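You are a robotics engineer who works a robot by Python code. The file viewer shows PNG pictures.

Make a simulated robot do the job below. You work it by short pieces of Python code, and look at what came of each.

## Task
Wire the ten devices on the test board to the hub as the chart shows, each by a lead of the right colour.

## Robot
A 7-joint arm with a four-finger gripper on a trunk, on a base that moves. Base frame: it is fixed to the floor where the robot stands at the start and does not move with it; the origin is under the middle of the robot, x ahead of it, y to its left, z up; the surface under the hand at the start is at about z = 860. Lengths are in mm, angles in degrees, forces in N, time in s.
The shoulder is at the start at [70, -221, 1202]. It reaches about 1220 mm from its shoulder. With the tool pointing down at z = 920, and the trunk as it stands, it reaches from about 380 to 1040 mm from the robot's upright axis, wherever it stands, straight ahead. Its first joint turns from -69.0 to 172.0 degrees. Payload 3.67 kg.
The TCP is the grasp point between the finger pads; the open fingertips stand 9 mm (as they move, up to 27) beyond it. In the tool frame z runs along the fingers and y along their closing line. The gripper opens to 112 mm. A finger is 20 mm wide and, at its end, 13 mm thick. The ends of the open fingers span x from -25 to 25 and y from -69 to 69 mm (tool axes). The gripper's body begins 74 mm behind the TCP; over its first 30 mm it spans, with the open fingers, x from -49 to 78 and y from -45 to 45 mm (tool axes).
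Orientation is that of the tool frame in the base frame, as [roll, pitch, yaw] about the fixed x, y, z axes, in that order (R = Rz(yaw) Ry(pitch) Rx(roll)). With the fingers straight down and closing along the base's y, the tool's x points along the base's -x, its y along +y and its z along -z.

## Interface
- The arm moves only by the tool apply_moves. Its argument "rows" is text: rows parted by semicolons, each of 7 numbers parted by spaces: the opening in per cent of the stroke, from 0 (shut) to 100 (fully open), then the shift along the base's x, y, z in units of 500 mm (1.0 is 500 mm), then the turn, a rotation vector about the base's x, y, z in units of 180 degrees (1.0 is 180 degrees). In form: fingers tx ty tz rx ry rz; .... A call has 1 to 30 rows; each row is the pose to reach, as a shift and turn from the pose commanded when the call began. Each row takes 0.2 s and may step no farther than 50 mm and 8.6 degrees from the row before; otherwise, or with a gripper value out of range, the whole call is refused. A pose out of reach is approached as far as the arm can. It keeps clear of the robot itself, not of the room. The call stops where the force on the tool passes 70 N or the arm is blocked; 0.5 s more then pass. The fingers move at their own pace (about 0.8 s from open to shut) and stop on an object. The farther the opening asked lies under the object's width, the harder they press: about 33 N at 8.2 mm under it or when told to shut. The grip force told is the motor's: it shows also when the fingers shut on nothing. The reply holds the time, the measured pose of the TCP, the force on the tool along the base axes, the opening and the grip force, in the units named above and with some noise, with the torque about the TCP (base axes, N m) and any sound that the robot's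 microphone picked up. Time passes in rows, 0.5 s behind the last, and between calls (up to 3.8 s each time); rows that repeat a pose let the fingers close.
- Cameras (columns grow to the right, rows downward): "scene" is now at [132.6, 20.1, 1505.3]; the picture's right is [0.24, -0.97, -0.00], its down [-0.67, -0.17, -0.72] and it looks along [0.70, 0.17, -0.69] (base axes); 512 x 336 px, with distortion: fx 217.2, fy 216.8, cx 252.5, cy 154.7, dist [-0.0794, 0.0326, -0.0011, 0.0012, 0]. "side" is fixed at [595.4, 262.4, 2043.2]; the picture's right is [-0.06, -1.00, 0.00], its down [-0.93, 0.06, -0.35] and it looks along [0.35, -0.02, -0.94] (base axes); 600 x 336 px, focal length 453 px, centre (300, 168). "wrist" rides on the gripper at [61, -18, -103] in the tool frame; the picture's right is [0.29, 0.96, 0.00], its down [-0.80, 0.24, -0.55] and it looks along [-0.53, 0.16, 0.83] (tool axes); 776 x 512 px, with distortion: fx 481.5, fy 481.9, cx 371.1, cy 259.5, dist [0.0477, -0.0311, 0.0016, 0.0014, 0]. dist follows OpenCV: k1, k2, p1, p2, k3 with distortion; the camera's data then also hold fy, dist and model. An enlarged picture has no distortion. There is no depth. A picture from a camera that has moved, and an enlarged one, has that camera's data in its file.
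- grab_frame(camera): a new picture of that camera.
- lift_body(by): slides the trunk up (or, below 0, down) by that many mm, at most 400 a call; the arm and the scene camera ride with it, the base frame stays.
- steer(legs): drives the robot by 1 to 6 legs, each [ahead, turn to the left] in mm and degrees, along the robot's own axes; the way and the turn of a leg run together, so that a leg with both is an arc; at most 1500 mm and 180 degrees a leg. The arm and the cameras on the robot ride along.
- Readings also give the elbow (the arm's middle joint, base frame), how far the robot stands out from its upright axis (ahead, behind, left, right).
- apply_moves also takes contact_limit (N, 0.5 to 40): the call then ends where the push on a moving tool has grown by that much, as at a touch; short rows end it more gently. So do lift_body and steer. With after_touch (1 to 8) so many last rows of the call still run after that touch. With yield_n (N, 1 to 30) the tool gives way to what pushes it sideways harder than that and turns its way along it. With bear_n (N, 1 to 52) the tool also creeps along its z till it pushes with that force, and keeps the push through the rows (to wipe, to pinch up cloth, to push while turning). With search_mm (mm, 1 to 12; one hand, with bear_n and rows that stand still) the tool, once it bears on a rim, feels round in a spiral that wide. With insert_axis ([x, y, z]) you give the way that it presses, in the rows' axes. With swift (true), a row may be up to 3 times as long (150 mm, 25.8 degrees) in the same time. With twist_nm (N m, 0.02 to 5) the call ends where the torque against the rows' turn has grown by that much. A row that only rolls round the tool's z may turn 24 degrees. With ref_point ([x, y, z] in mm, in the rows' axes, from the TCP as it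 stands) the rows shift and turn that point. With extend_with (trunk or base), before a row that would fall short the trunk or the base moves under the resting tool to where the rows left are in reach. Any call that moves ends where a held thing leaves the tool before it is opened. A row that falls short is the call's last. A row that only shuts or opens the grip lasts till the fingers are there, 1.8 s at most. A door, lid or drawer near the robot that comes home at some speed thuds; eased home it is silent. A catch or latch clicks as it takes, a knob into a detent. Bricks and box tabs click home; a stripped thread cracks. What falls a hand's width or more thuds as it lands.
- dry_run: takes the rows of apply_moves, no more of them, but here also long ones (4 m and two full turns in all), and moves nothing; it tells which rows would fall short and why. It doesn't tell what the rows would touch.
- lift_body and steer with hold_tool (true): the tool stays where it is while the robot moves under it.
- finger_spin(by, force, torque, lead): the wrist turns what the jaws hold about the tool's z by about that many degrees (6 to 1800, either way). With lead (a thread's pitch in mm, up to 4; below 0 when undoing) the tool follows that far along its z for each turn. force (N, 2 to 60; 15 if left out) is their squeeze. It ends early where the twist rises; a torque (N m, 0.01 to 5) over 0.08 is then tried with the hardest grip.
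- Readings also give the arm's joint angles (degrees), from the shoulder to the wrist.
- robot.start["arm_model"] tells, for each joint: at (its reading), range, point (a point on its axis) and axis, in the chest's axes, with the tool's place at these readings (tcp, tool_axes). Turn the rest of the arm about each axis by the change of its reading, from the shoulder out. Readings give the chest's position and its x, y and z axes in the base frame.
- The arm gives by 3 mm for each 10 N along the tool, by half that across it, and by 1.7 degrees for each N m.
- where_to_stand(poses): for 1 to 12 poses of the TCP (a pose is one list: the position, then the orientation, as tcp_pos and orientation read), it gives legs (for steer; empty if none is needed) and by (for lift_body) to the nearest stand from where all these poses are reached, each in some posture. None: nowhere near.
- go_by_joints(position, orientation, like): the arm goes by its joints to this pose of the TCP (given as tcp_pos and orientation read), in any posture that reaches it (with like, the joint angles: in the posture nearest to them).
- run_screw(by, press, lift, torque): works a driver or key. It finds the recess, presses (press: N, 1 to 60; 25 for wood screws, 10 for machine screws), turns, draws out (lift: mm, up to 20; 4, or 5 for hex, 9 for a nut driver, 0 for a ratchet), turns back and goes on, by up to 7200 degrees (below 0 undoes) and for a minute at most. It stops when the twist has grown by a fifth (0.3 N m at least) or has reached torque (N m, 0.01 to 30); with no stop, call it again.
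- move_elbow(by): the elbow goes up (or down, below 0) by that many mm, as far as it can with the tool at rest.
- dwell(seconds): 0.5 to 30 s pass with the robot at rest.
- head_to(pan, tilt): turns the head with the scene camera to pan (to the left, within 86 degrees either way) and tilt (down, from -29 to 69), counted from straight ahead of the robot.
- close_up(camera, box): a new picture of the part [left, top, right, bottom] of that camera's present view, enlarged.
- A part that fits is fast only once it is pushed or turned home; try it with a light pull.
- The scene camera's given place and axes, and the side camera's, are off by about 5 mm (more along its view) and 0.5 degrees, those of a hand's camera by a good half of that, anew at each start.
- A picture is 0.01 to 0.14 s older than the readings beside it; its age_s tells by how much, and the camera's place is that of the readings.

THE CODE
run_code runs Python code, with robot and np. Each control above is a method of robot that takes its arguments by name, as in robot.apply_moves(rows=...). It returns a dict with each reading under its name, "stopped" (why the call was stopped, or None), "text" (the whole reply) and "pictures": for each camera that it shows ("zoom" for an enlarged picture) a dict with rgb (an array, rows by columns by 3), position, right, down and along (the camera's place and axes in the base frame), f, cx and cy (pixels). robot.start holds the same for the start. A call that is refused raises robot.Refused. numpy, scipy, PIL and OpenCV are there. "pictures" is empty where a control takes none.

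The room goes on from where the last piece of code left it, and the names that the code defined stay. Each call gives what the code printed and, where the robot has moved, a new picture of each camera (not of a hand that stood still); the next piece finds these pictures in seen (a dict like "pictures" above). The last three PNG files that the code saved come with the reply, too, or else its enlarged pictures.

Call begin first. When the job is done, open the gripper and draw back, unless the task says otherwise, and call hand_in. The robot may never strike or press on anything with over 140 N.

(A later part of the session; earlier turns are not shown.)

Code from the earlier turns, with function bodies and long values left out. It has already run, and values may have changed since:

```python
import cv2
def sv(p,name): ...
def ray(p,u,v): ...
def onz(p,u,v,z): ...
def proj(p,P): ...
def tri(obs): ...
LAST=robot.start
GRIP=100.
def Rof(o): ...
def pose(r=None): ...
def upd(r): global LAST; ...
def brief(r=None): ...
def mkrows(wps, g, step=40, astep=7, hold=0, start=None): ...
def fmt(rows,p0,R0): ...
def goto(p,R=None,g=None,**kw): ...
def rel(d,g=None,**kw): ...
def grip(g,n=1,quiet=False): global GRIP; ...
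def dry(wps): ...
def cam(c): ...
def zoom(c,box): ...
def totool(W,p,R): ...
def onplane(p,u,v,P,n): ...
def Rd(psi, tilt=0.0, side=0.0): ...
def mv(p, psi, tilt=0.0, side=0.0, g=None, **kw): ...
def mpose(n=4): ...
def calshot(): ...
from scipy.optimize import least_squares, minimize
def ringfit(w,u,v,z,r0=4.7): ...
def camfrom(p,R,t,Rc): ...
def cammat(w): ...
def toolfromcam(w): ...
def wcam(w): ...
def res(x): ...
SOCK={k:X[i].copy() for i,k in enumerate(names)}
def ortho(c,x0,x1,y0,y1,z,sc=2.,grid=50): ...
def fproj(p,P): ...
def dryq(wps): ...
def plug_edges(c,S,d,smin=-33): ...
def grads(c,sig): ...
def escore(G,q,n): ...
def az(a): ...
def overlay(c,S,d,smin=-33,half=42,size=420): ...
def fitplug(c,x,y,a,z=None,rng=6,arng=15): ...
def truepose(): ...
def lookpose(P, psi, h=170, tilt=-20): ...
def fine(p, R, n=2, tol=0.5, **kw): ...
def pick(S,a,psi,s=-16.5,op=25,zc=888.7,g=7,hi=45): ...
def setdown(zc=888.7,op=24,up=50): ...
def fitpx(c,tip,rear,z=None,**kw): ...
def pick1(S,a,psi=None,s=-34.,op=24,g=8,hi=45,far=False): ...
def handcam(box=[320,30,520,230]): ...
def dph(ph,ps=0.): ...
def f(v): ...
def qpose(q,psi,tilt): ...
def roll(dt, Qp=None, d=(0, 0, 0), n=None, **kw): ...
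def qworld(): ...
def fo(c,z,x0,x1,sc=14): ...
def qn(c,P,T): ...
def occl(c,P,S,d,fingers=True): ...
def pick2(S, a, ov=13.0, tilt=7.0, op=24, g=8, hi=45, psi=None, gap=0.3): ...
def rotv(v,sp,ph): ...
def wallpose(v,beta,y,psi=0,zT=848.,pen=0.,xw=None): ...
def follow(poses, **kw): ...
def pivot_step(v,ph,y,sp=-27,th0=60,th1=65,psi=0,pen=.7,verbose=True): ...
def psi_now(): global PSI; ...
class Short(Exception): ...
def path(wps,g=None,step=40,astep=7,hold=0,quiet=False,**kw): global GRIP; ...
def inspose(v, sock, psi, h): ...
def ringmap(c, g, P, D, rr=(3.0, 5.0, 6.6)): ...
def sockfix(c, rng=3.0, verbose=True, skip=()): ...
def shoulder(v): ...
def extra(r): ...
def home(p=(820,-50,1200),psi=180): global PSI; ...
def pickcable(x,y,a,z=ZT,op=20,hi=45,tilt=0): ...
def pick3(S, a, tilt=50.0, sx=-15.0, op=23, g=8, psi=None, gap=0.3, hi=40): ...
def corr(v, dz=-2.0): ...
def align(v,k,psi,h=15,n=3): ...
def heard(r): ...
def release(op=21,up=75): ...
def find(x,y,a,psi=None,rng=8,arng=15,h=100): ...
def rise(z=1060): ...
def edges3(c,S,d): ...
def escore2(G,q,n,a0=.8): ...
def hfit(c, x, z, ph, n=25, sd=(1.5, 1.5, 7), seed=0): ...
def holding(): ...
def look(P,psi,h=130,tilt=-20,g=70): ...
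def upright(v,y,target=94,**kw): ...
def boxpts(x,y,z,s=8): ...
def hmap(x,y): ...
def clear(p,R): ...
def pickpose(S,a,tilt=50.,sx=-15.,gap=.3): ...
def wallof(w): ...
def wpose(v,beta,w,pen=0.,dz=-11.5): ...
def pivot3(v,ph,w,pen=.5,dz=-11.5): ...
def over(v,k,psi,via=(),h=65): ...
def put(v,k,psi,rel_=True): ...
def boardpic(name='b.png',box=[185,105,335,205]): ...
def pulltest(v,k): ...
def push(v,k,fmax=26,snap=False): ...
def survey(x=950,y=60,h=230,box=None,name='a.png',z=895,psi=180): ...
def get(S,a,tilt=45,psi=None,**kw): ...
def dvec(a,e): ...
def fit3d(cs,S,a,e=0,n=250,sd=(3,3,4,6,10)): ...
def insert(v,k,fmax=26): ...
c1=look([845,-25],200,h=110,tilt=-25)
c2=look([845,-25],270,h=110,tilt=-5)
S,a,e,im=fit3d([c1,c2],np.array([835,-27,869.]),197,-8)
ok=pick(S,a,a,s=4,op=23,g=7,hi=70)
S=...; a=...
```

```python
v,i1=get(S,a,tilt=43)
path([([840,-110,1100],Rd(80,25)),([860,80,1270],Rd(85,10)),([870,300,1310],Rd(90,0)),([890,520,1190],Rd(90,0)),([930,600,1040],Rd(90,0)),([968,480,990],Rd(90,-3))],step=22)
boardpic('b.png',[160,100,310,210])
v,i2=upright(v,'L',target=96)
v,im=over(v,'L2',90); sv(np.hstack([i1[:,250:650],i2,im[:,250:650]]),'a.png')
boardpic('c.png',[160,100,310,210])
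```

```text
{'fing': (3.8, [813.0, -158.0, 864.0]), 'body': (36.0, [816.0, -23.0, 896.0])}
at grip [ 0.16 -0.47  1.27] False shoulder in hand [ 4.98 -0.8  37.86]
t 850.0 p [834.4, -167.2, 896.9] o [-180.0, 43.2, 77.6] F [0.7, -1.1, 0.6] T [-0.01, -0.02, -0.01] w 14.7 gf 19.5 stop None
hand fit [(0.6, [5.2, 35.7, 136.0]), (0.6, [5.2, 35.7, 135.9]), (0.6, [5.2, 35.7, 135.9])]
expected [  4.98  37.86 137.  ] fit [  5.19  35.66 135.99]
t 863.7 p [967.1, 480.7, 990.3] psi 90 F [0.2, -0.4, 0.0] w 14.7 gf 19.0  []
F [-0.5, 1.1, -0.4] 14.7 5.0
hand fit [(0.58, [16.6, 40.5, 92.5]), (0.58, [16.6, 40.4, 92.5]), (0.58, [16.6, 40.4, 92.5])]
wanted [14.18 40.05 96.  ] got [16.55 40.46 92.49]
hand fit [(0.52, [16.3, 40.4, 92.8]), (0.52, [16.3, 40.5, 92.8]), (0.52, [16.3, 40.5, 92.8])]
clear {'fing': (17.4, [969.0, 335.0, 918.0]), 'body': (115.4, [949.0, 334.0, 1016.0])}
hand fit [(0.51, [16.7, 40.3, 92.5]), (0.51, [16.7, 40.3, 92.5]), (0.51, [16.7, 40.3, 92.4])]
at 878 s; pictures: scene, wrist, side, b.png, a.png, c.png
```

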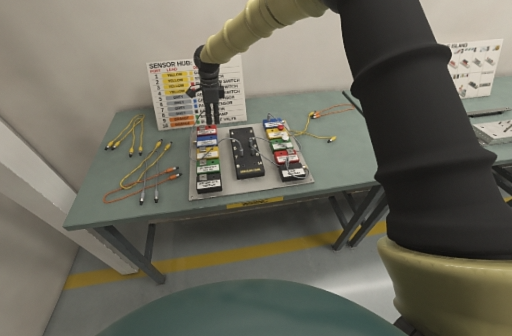

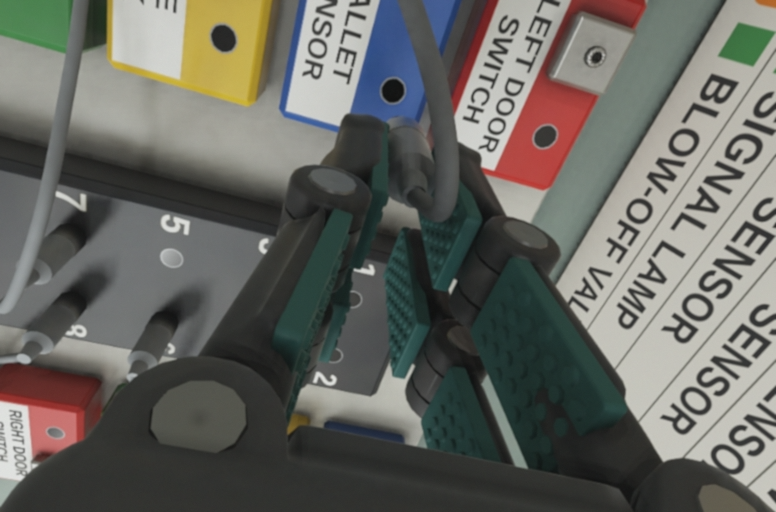

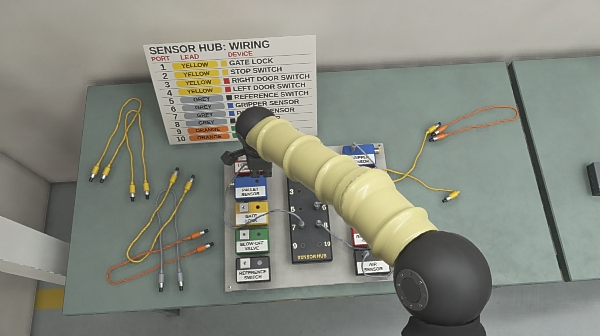

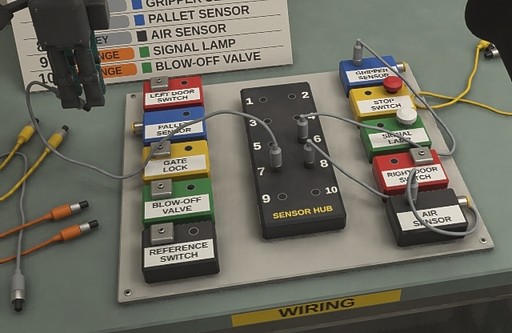

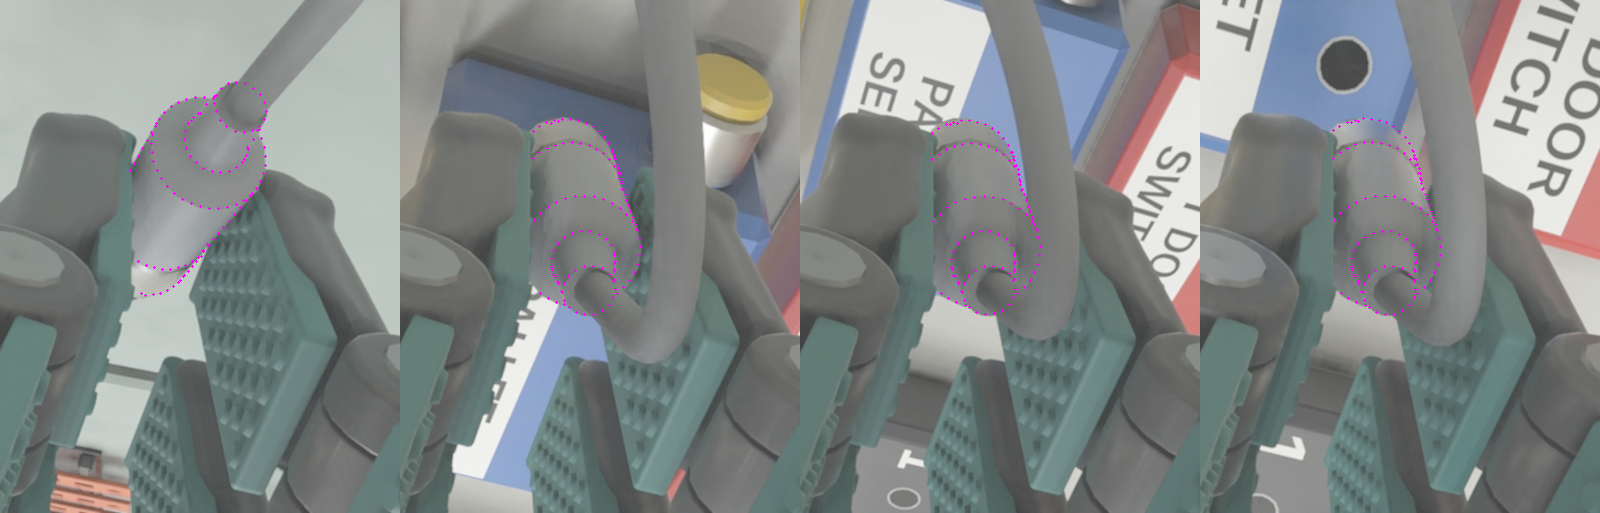

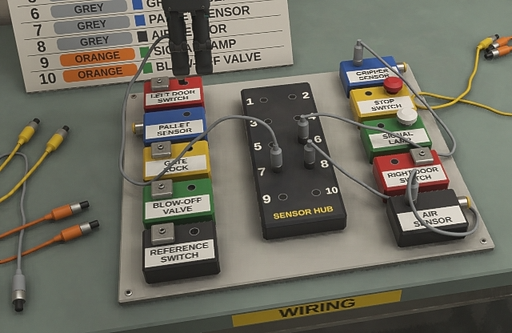

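```python
if put(v,'L2',90):
    rise(1120); c=survey(880,520,h=290,z=865,box=(680,1090,280,790))
boardpic('c.png',[160,100,310,210])
```

```text
{'h1': ([0.6, 0.3], 30), 'h2': ([0.8, 0.0], 13), 'h5': ([0.8, 0.3], 38), 'L1': ([0.6, 0.3], 58), 'L3': ([0.8, 0.2], 26)}
align err [ 0.79 -1.07 -0.45] tilt err [ 0.14 -0.05 -0.08]
t 884.0 p [993.7, 339.9, 946.2] psi 90 F [-0.4, 0.9, 0.3] w 14.8 gf 32.9 stopped in row 9: the force on the tool changed by as much as was aske []
first stop [-0.44 -0.3   5.86] [-0.4, 0.9, 0.3] []
push [2.0, 4.0, 6.9, 7.2, 9.9, 12.3, (8.3, 'heard: snap'), 9.6, 13.3, 15.8] [-0.5, 0.7, 15.8] [ 0.3  -0.01  1.09]
pull [3.8, 3.3, -0.6, -1.2, -1.0, -3.4] [-0.08  0.11  1.36]
L2 seated
at 903 s; pictures: scene, wrist, side, a.png, c.png
```

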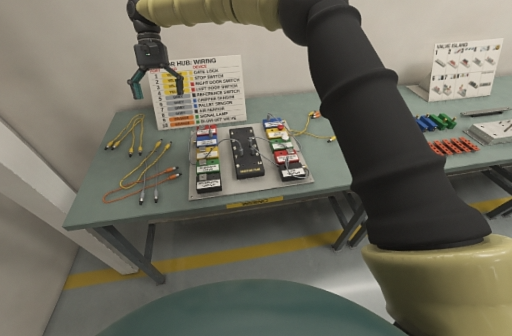

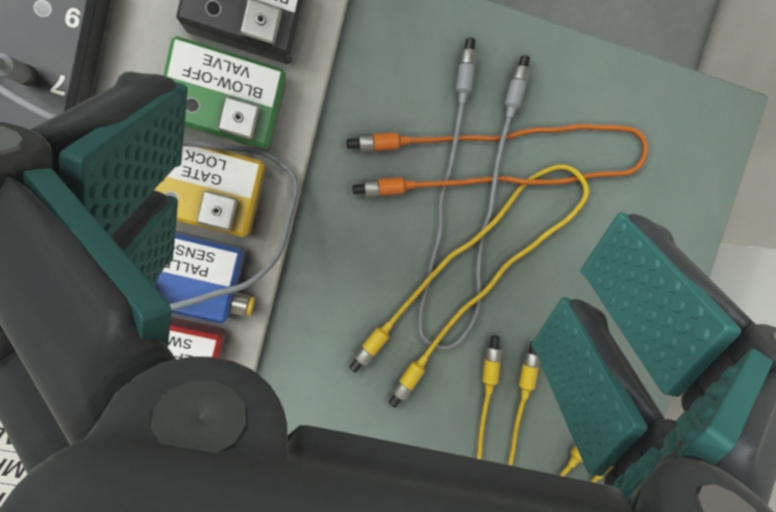

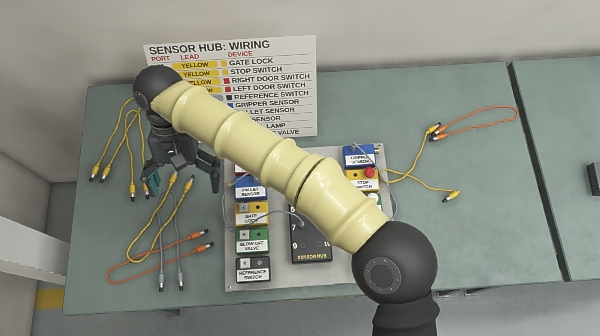

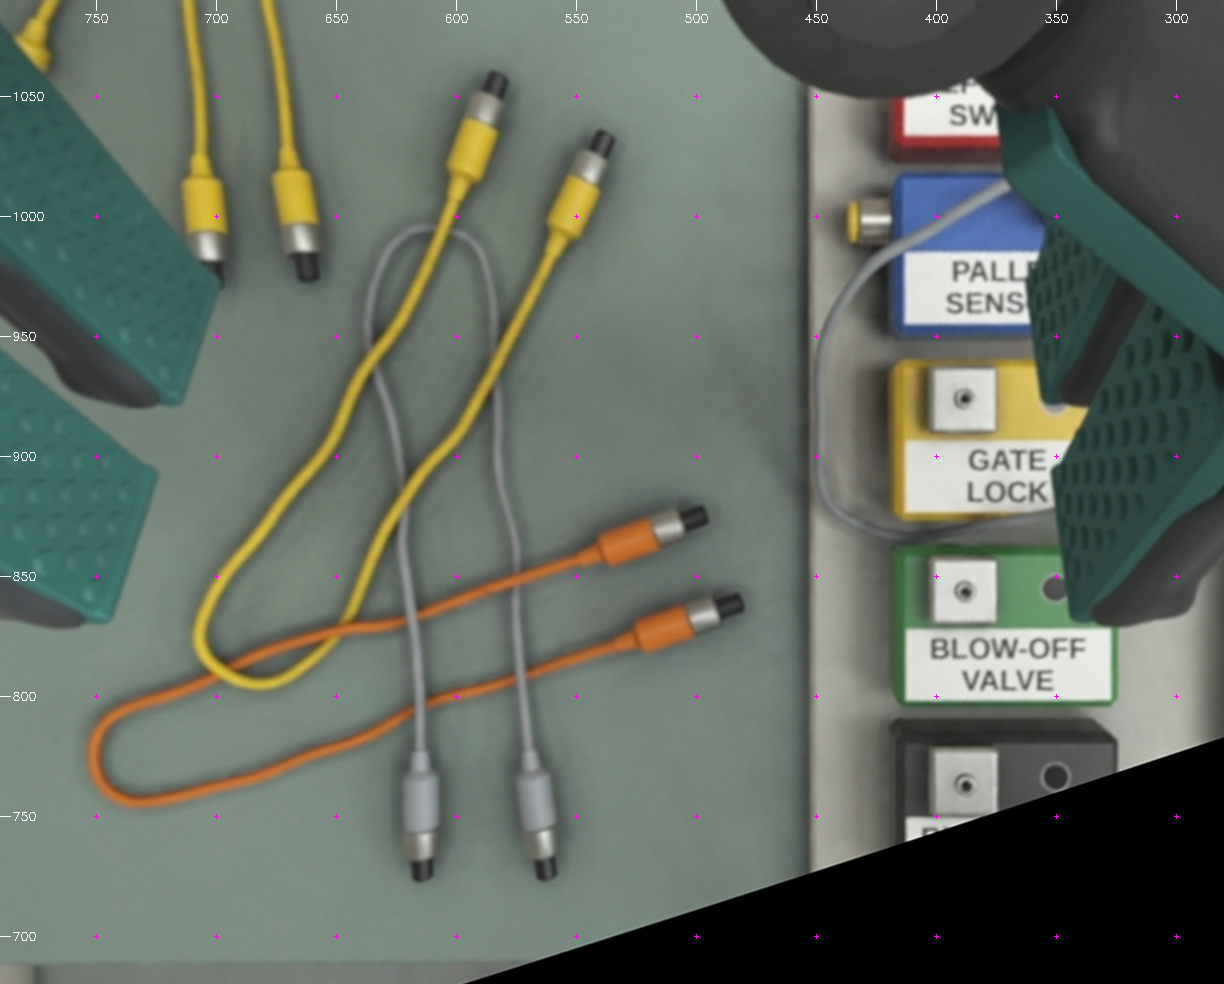

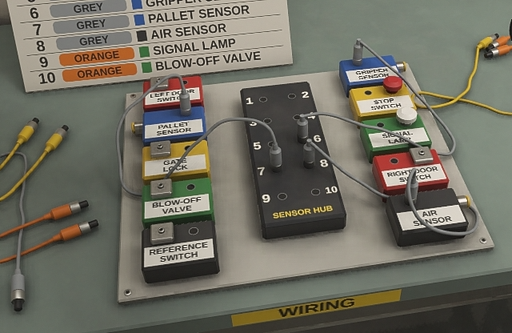

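```python
mv([680,150,1200],180,0,g=70,quiet=True); print(LAST['robot x, y, heading'],LAST['elbow'],LAST['stands out'])
def drive(x,y,hd=0.):
    cx,cy=LAST['chest position'][:2]; h=LAST['robot x, y, heading'][2]; b=np.degrees(np.arctan2(y-cy,x-cx)); d=float(np.hypot(y-cy,x-cx))
    if abs((b-h+180)%360-180)>90: b=(b+360)%360-180; d=-d
    r=upd(robot.steer(legs=[[0,float(b-h)],[d,0],[0,float(hd-b)]])); psi_now(); print(r['robot x, y, heading'],r['stopped'])
drive(225,510)
upd(robot.head_to(pan=-15,tilt=45))
c,S,a=find(1049,587,-19,psi=170); sv(overlay(c,S,az(a)),'a.png')
```

```text
[150.7, 328.9, -1.6] [426.3, -250.2, 1508.6] [595.0, 280.0, 300.0, 662.0]
[223.9, 512.1, 1.0] None
plug [1046.92  585.92  867.2 ] -19.7 2.31
at 918 s; pictures: scene, wrist, side, a.png
```

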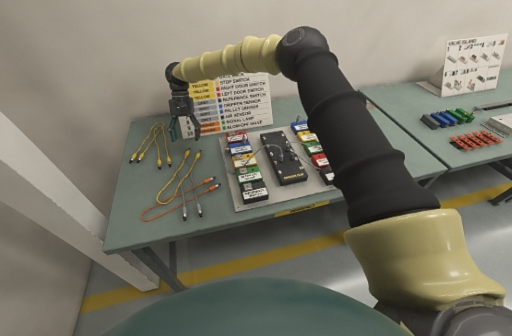

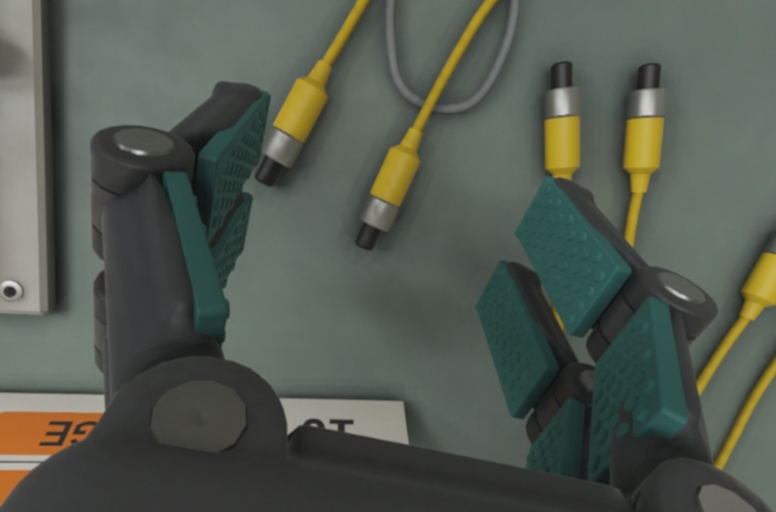

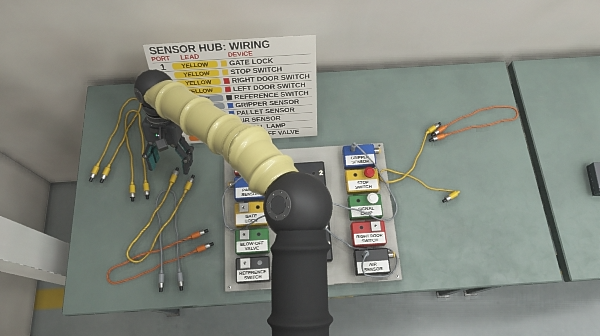

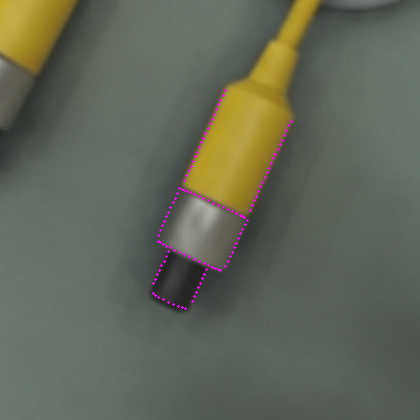

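```python
a=a%360
ok=pick(S,a,a-180,s=-16.5,op=23,g=6,hi=60)
if ok:
    rel([0,0,50],step=15,quiet=True)
    dry([([950,630,1080],Rd(165,15)),([820,690,1170],Rd(170,30)),([740,700,1250],Rd(170,35)),([740,700,1480],Rd(170,40))])
    path([([950,630,1080],Rd(165,15)),([820,690,1150],Rd(170,30)),([750,700,1250],Rd(170,35))],step=15)
    sv(zoom('scene',[100,110,240,240]),'a.png')
```

```text
t 925.2 p [1030.1, 591.6, 889.7] o [-180.0, 0.3, 159.8] F [0.5, -0.5, -0.4] T [-0.01, -0.01, 0.01] w 14.7 gf 26.7 stop None
every row is in reach
t 934.3 p [747.7, 700.1, 1251.3] psi 170 F [-0.9, 0.4, -0.1] w 14.7 gf 26.8  []
at 934 s; pictures: scene, wrist, side, a.png
```

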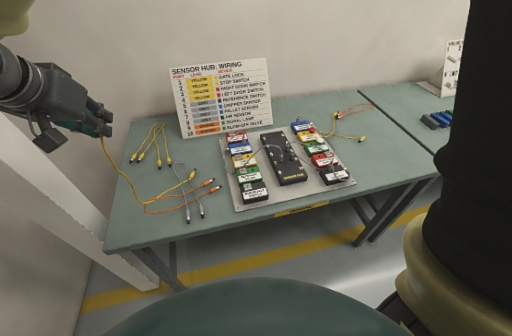

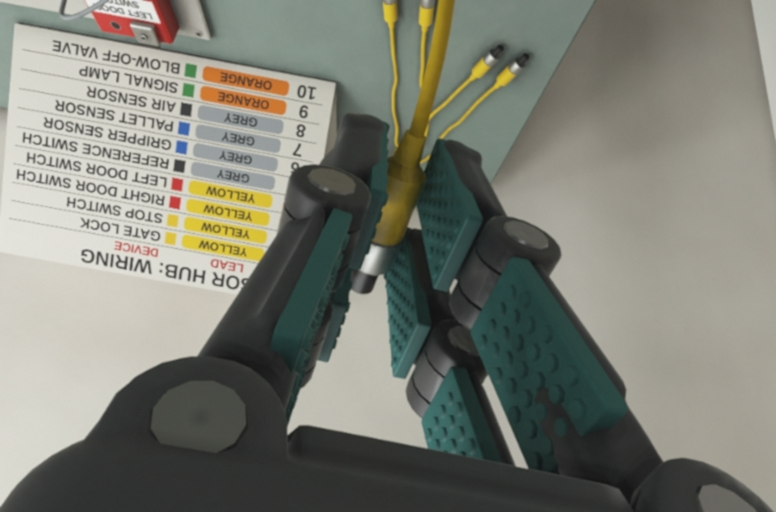

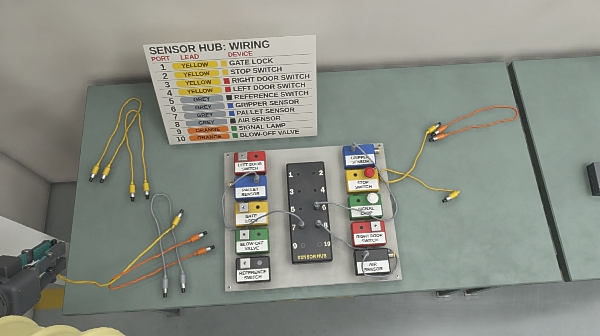

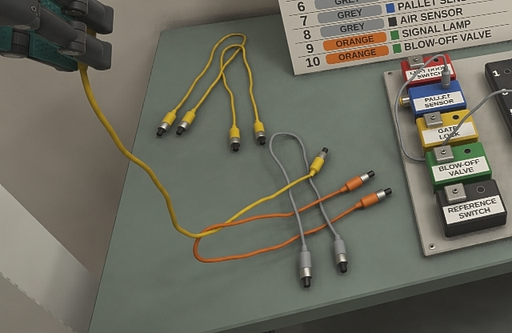

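```python
path([([830,730,1370],Rd(170,38))],step=12)
sv(zoom('scene',[90,110,240,240]),'a.png')
path([([880,720,1490],Rd(170,40))],step=12,hold=3)
sv(zoom('scene',[90,110,240,240]),'b.png')
```

```text
t 937.7 p [830.8, 729.7, 1368.4] psi 170 F [0.9, -0.4, -0.8] w 14.7 gf 26.5  []
t 941.1 p [880.4, 719.8, 1489.3] psi 170 F [-0.2, -0.4, -1.1] w 14.7 gf 26.3  []
at 941 s; pictures: scene, wrist, side, a.png, b.png
```

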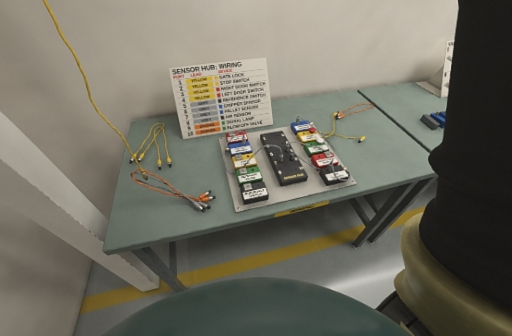

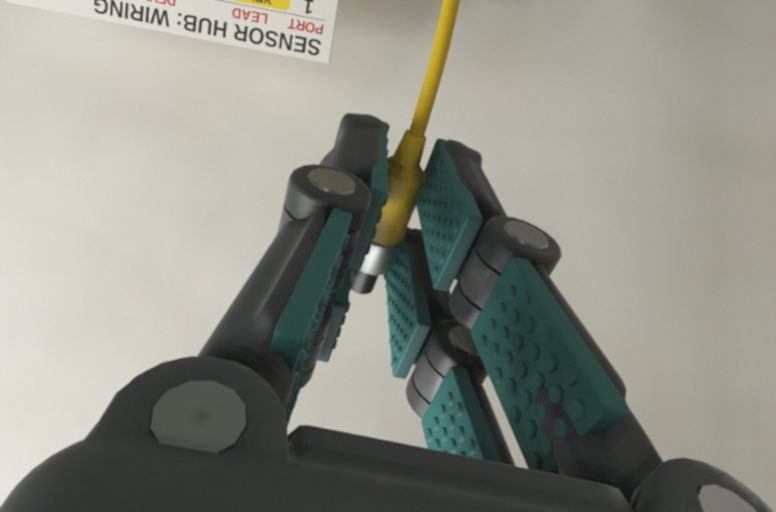

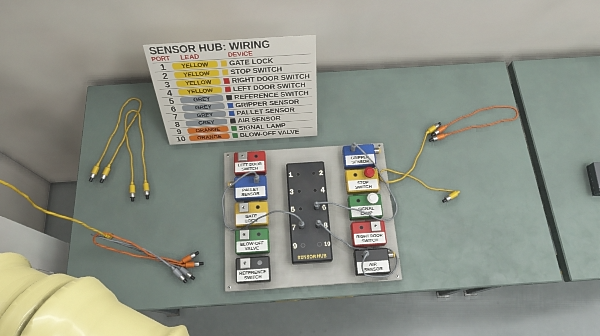

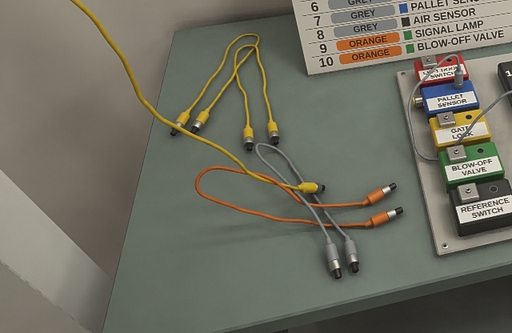

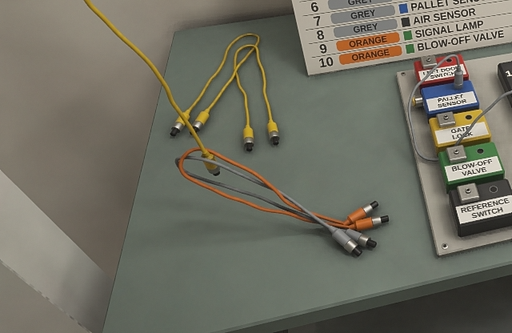

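```python
sv(zoom('scene',[120,150,220,220]),'a.png'); sv(zoom('side',[70,205,215,295]),'b.png')
```

```text
at 942 s; pictures: a.png, b.png
```

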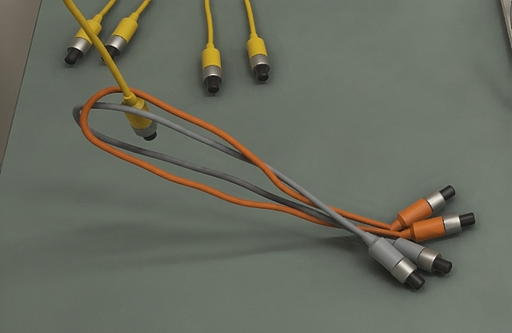

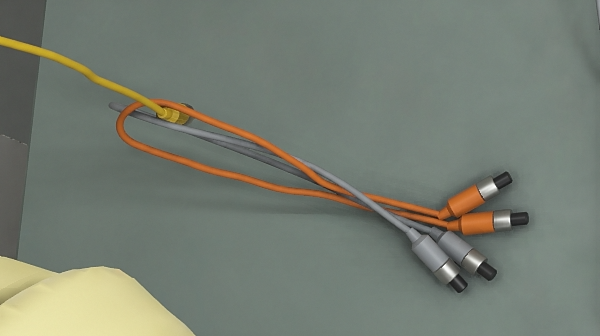

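```python
path([([1000,660,1470],Rd(170,50)),([1050,620,1490],Rd(170,55))],step=12,hold=3)
sv(zoom('scene',[110,110,240,220]),'a.png'); sv(zoom('side',[70,150,230,300]),'b.png')
```

```text
t 946.2 p [1051.1, 619.5, 1490.1] psi 170 F [0.6, 0.3, -1.6] w 14.7 gf 27.4  []
at 946 s; pictures: scene, wrist, side, a.png, b.png
```

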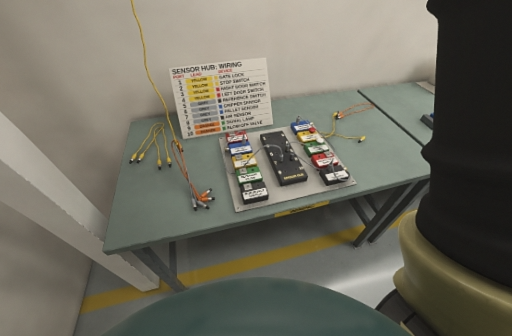

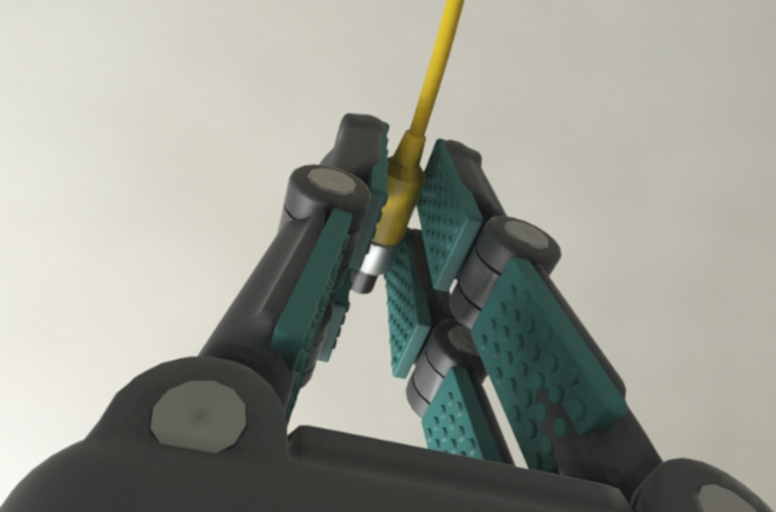

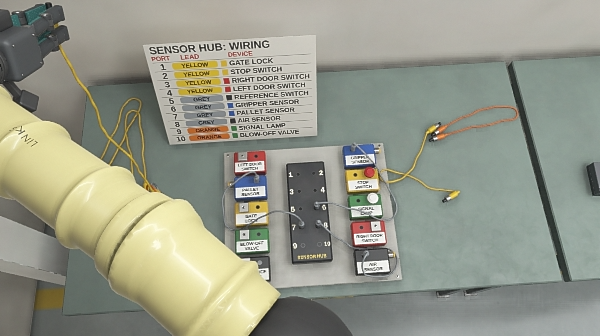

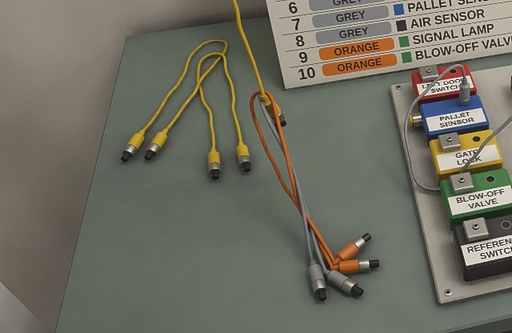

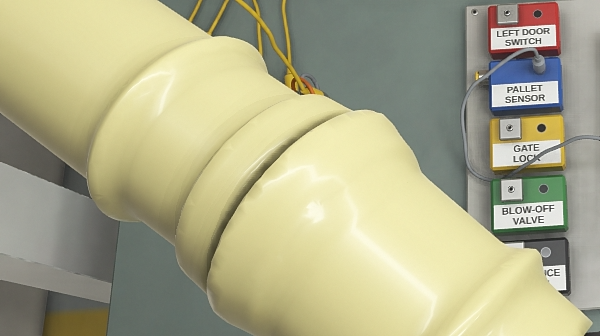

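```python
path([([1000,660,1380],Rd(170,45)),([900,760,1220],Rd(165,30))],step=14)
sv(zoom('scene',[90,110,240,240]),'a.png')
```

```text
t 951.9 p [899.2, 761.0, 1220.5] psi 165 F [-0.4, -0.7, 0.2] w 14.3 gf 26.8  []
at 952 s; pictures: scene, wrist, side, a.png
```

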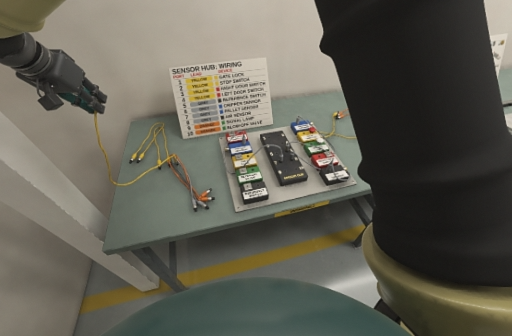

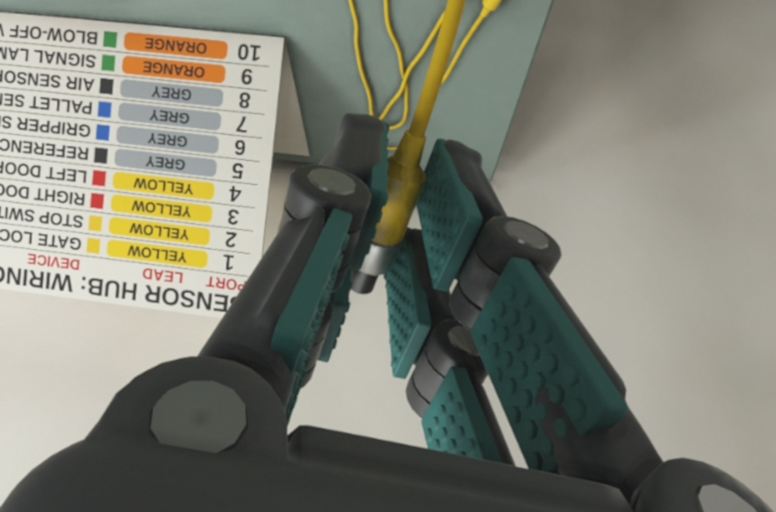

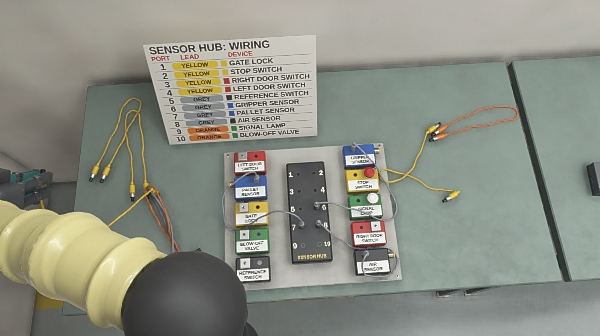

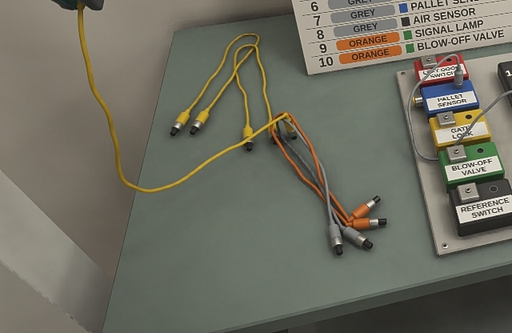

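```python
sv(zoom('scene',[155,143,200,178]),'a.png'); sv(zoom('side',[120,170,190,225]),'b.png')
```

```text
at 952 s; pictures: a.png, b.png
```

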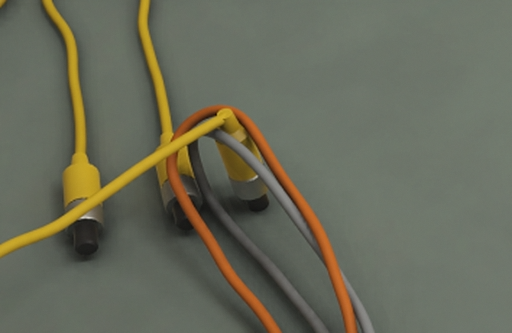

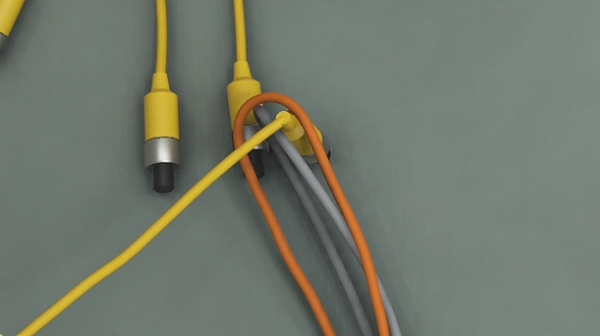

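```python
path([([790,790,1190],Rd(140,20)),([740,730,1060],Rd(110,10))],step=14)
sv(zoom('scene',[90,110,240,250]),'a.png')
```

```text
t 956.4 p [740.1, 730.6, 1059.8] psi 110 F [0.3, 0.2, 0.1] w 14.6 gf 27.0  []
at 956 s; pictures: scene, wrist, side, a.png
```

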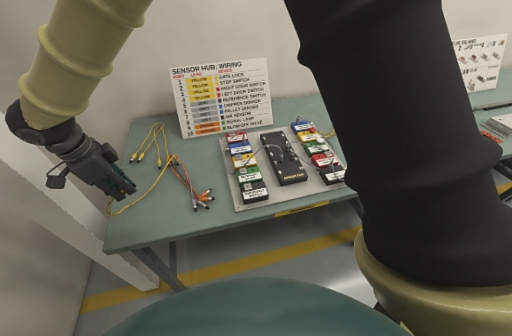

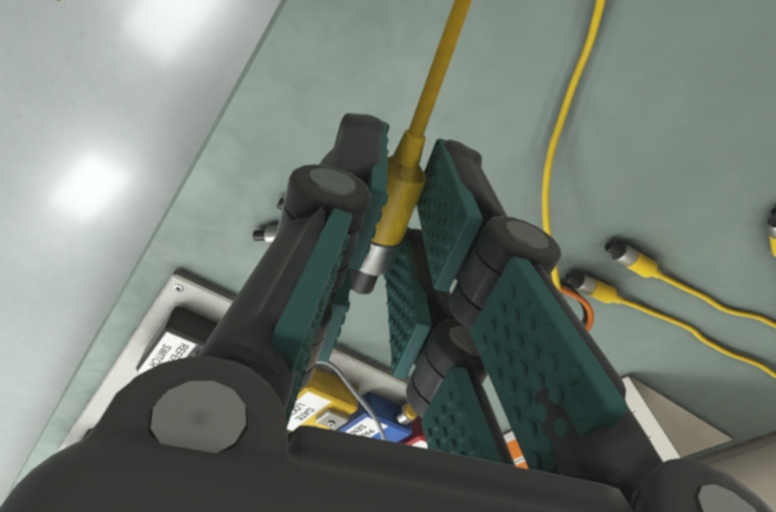

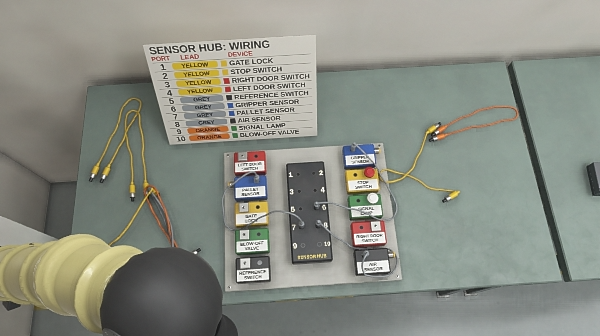

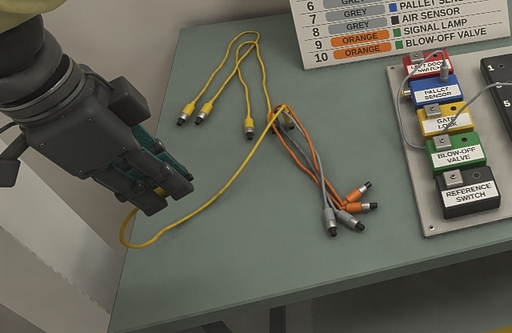

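```python
path([([750,680,990],Rd(115,3)),([760,655,915],Rd(115))],step=14)
sv(zoom('scene',[90,110,240,250]),'a.png')
```

```text
t 959.4 p [760.2, 653.7, 915.6] psi 115 F [-0.1, -0.1, 0.0] w 14.6 gf 26.9  []
at 959 s; pictures: scene, wrist, side, a.png
```

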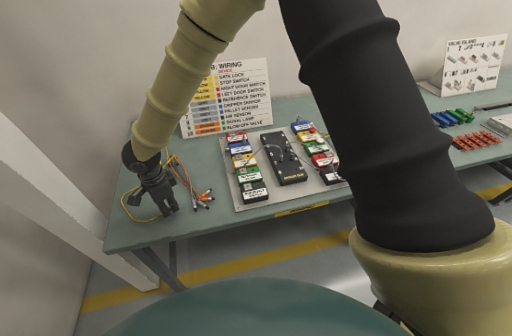

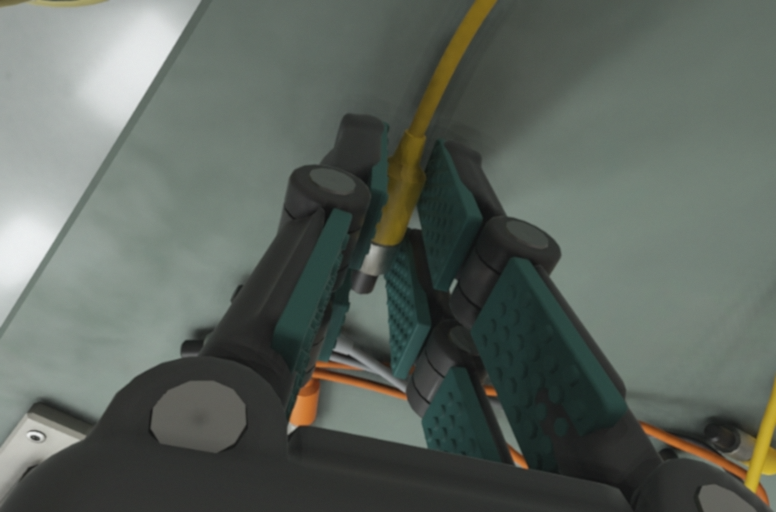

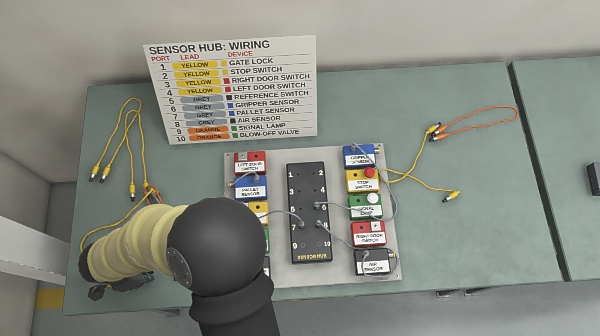

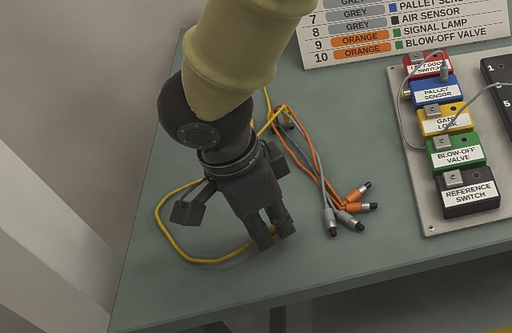

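```python
goto([790,660,905],Rd(92),step=10,quiet=True)
pt=setdown(); rise(1020)
c1=look([930,630,880],180,h=120,tilt=-25,g=100); z1=wcam(zoom('wrist',[250,80,520,320])); sv(z1['rgb'],'a.png')
c2=look([930,630,880],270,h=110,tilt=5,g=100); z2=wcam(zoom('wrist',[250,80,520,320])); sv(z2['rgb'],'b.png')
sv(zoom('scene',[90,110,240,250]),'c.png')
```

```text
t 963.0 p [789.5, 659.3, 887.8] psi 92 F [0.4, 0.0, 1.2] w 14.6 gf 26.7 stopped in row 7: the force on the tool changed by as much as was aske []
at 975 s; pictures: scene, wrist, side, a.png, b.png, c.png
```

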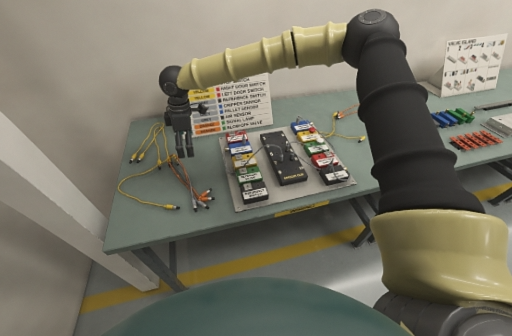

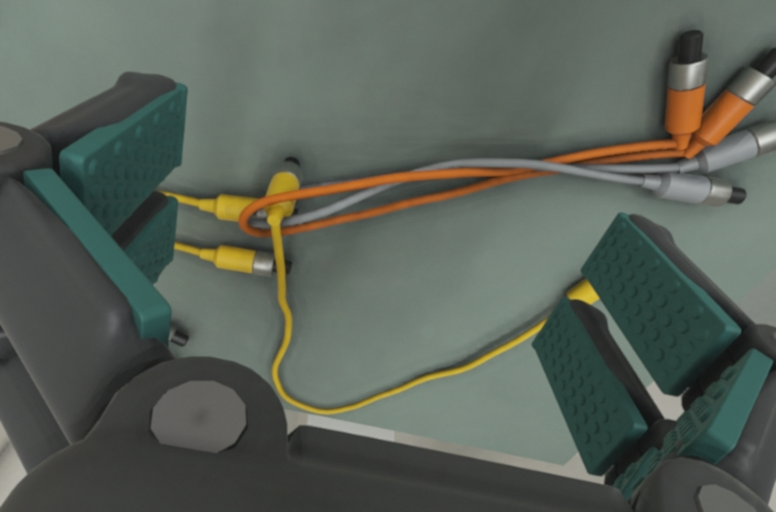

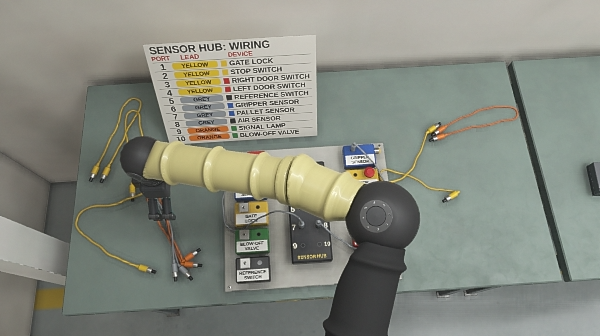

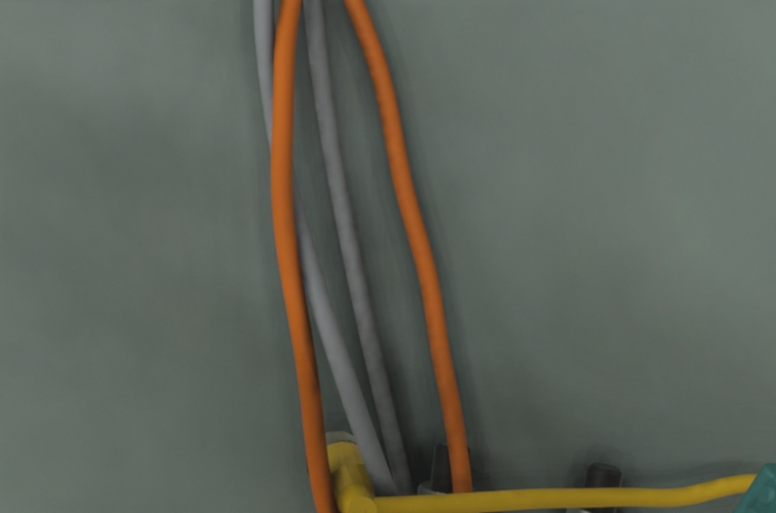

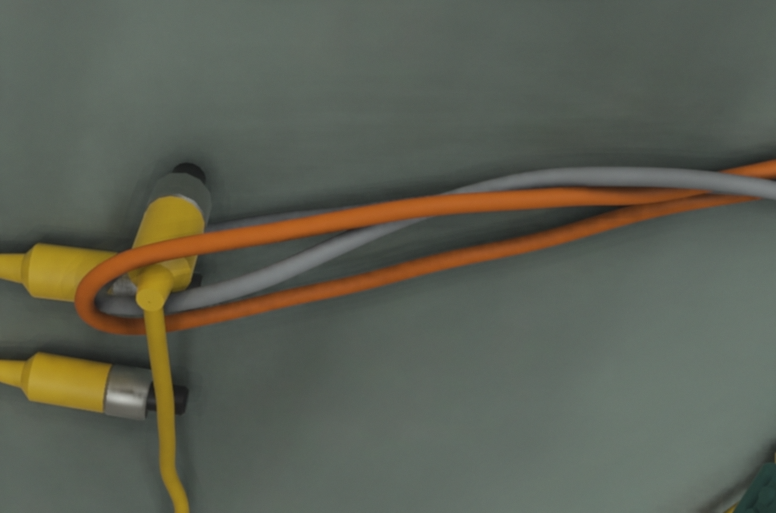

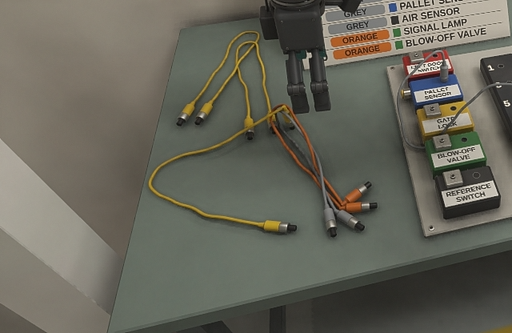

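```python
def tri_curve(cA,uv,cB,poly):
    poly=np.array(poly,float); best=None
    for p,q in zip(poly[:-1],poly[1:]):
        for t in np.linspace(0,1,25):
            X,e=tri([(cA,*uv),(cB,*(p+(q-p)*t))])
            if best is None or e[0]<best[1]: best=(X,e[0])
    return best
print('relief',tri([(z1,364,506),(z2,150,296)]))
for uv in [(375,507),(560,497),(680,493),(750,482)]: print(uv,tri_curve(z1,uv,c2,[(276,216),(280,260),(285,300),(289,330),(280,360),(277,385)]))
print('orange',tri_curve(z2,(250,236),z1,[(322,510),(308,380),(290,280),(282,180),(292,0)]))
print('tip',onz(z2,190,168,862))
```

```text
relief (array([980.11, 632.99, 917.13]), [1.11, 1.11])
(375, 507) (array([980.62, 636.2 , 910.7 ]), 0.25)
(560, 497) (array([977.04, 687.81, 874.03]), 0.02)
(680, 493) (array([968.39, 715.37, 878.31]), 0.02)
(750, 482) (array([970.45, 769.29, 815.28]), 0.01)
orange (array([963.86, 618.56, 907.53]), 0.09)
tip [981.79 631.48 862.  ]
at 975 s; pictures: none, as the robot has not moved
```

```python
rise(1060)
def zat(c,P,half=60):
    u,w=fproj(c,P)[0]; return wcam(zoom('wrist',[u-half,w-half,u+half,w+half]))
c3=look([980,632,895],180,h=100,tilt=-5,g=100); z3=zat(c3,[980,632,895],70)
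c4=look([980,632,895],90,h=100,tilt=-5,g=100); z4=zat(c4,[980,632,895],70)
sv(np.hstack([z3['rgb'],z4['rgb']]),'a.png')
```

```text
at 984 s; pictures: scene, wrist, side, a.png
```

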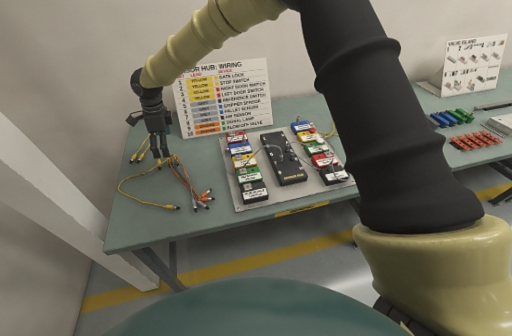

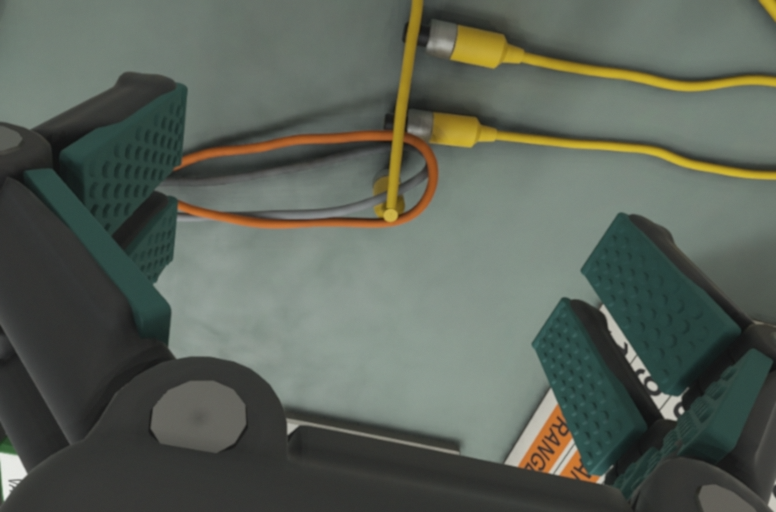

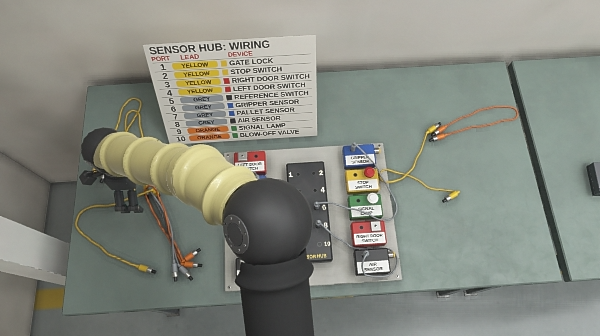

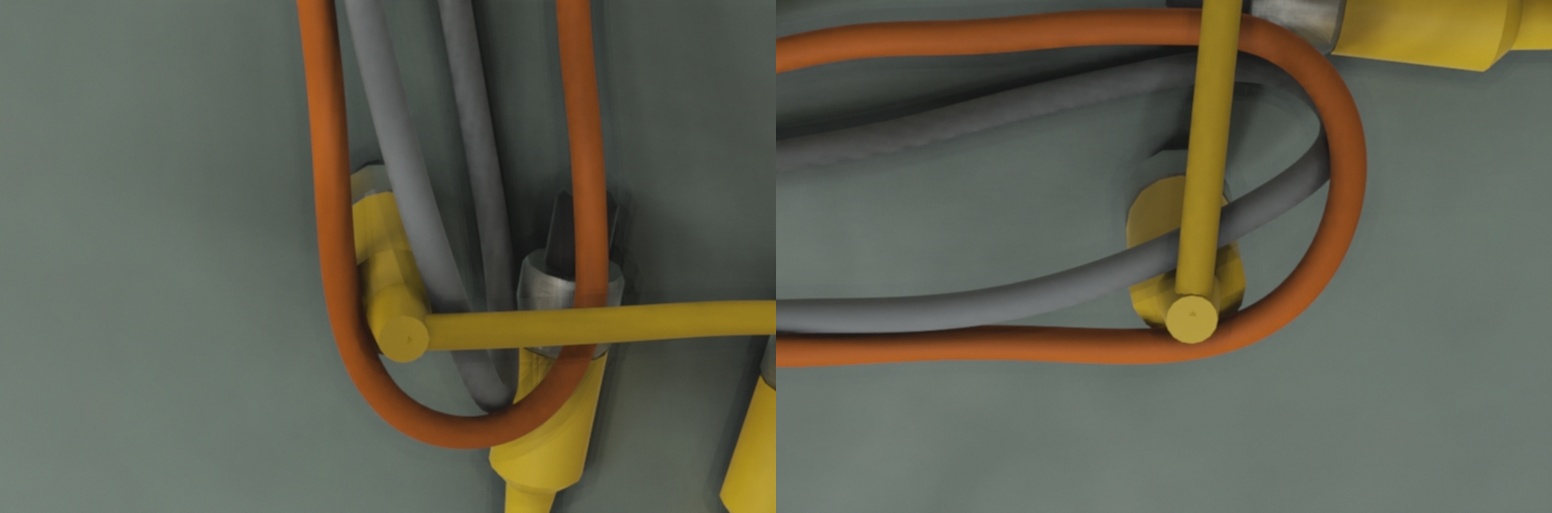

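```python
Tp,e=tri([(z3,405,338),(z4,415,319),(z2,150,297)]); print(Tp,e)
cs=[z2,z3,z4]; Gs=[grads(dict(c,rgb=np.sqrt(c['rgb']/255.)*255),2.) for c in cs]
def dd(u): d=np.array([u[0],u[1],-1.]); return d/np.linalg.norm(d)
def f(u):
    d=dd(u); S=Tp+44*d; o=0
    for c,G in zip(cs,Gs):
        P,T=edges3(c,S,d); m=~occl(c,P,S,d,False); o-=escore2(G,*qn(c,P[m],T[m]))
    return o
g=[(f((a,b)),a,b) for a in np.arange(-.2,.21,.025) for b in np.arange(-.25,.26,.025)]; g.sort(); print(g[:3])
d=dd(g[0][1:]); S=Tp+44*d; print(S,d); ims=[]
for c in cs:
    im=c['rgb'].copy(); P,T=edges3(c,S,d)
    for a,b in fproj(c,P[~occl(c,P,S,d,False)]): cv2.circle(im,(int(a),int(b)),1,(255,0,255),-1)
    u=int(fproj(c,S)[0][0]); ims.append(im[:,max(0,u-170):max(0,u-170)+340])
sv(np.hstack(ims),'a.png')
```

```text
[981.4  633.64 917.24] [0.26, 0.51, 0.33]
[(np.float64(-1.4402776517559297), np.float64(0.02499999999999994), np.float64(-0.02500000000000005)), (np.float64(-1.432544386482518), np.float64(0.02499999999999994), np.float64(-5.551115123125783e-17)), (np.float64(-1.4165233512249895), np.float64(-5.551115123125783e-17), np.float64(-5.551115123125783e-17))]
[982.5  632.54 873.27] [ 0.02 -0.02 -1.  ]
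at 984 s; pictures: a.png
```

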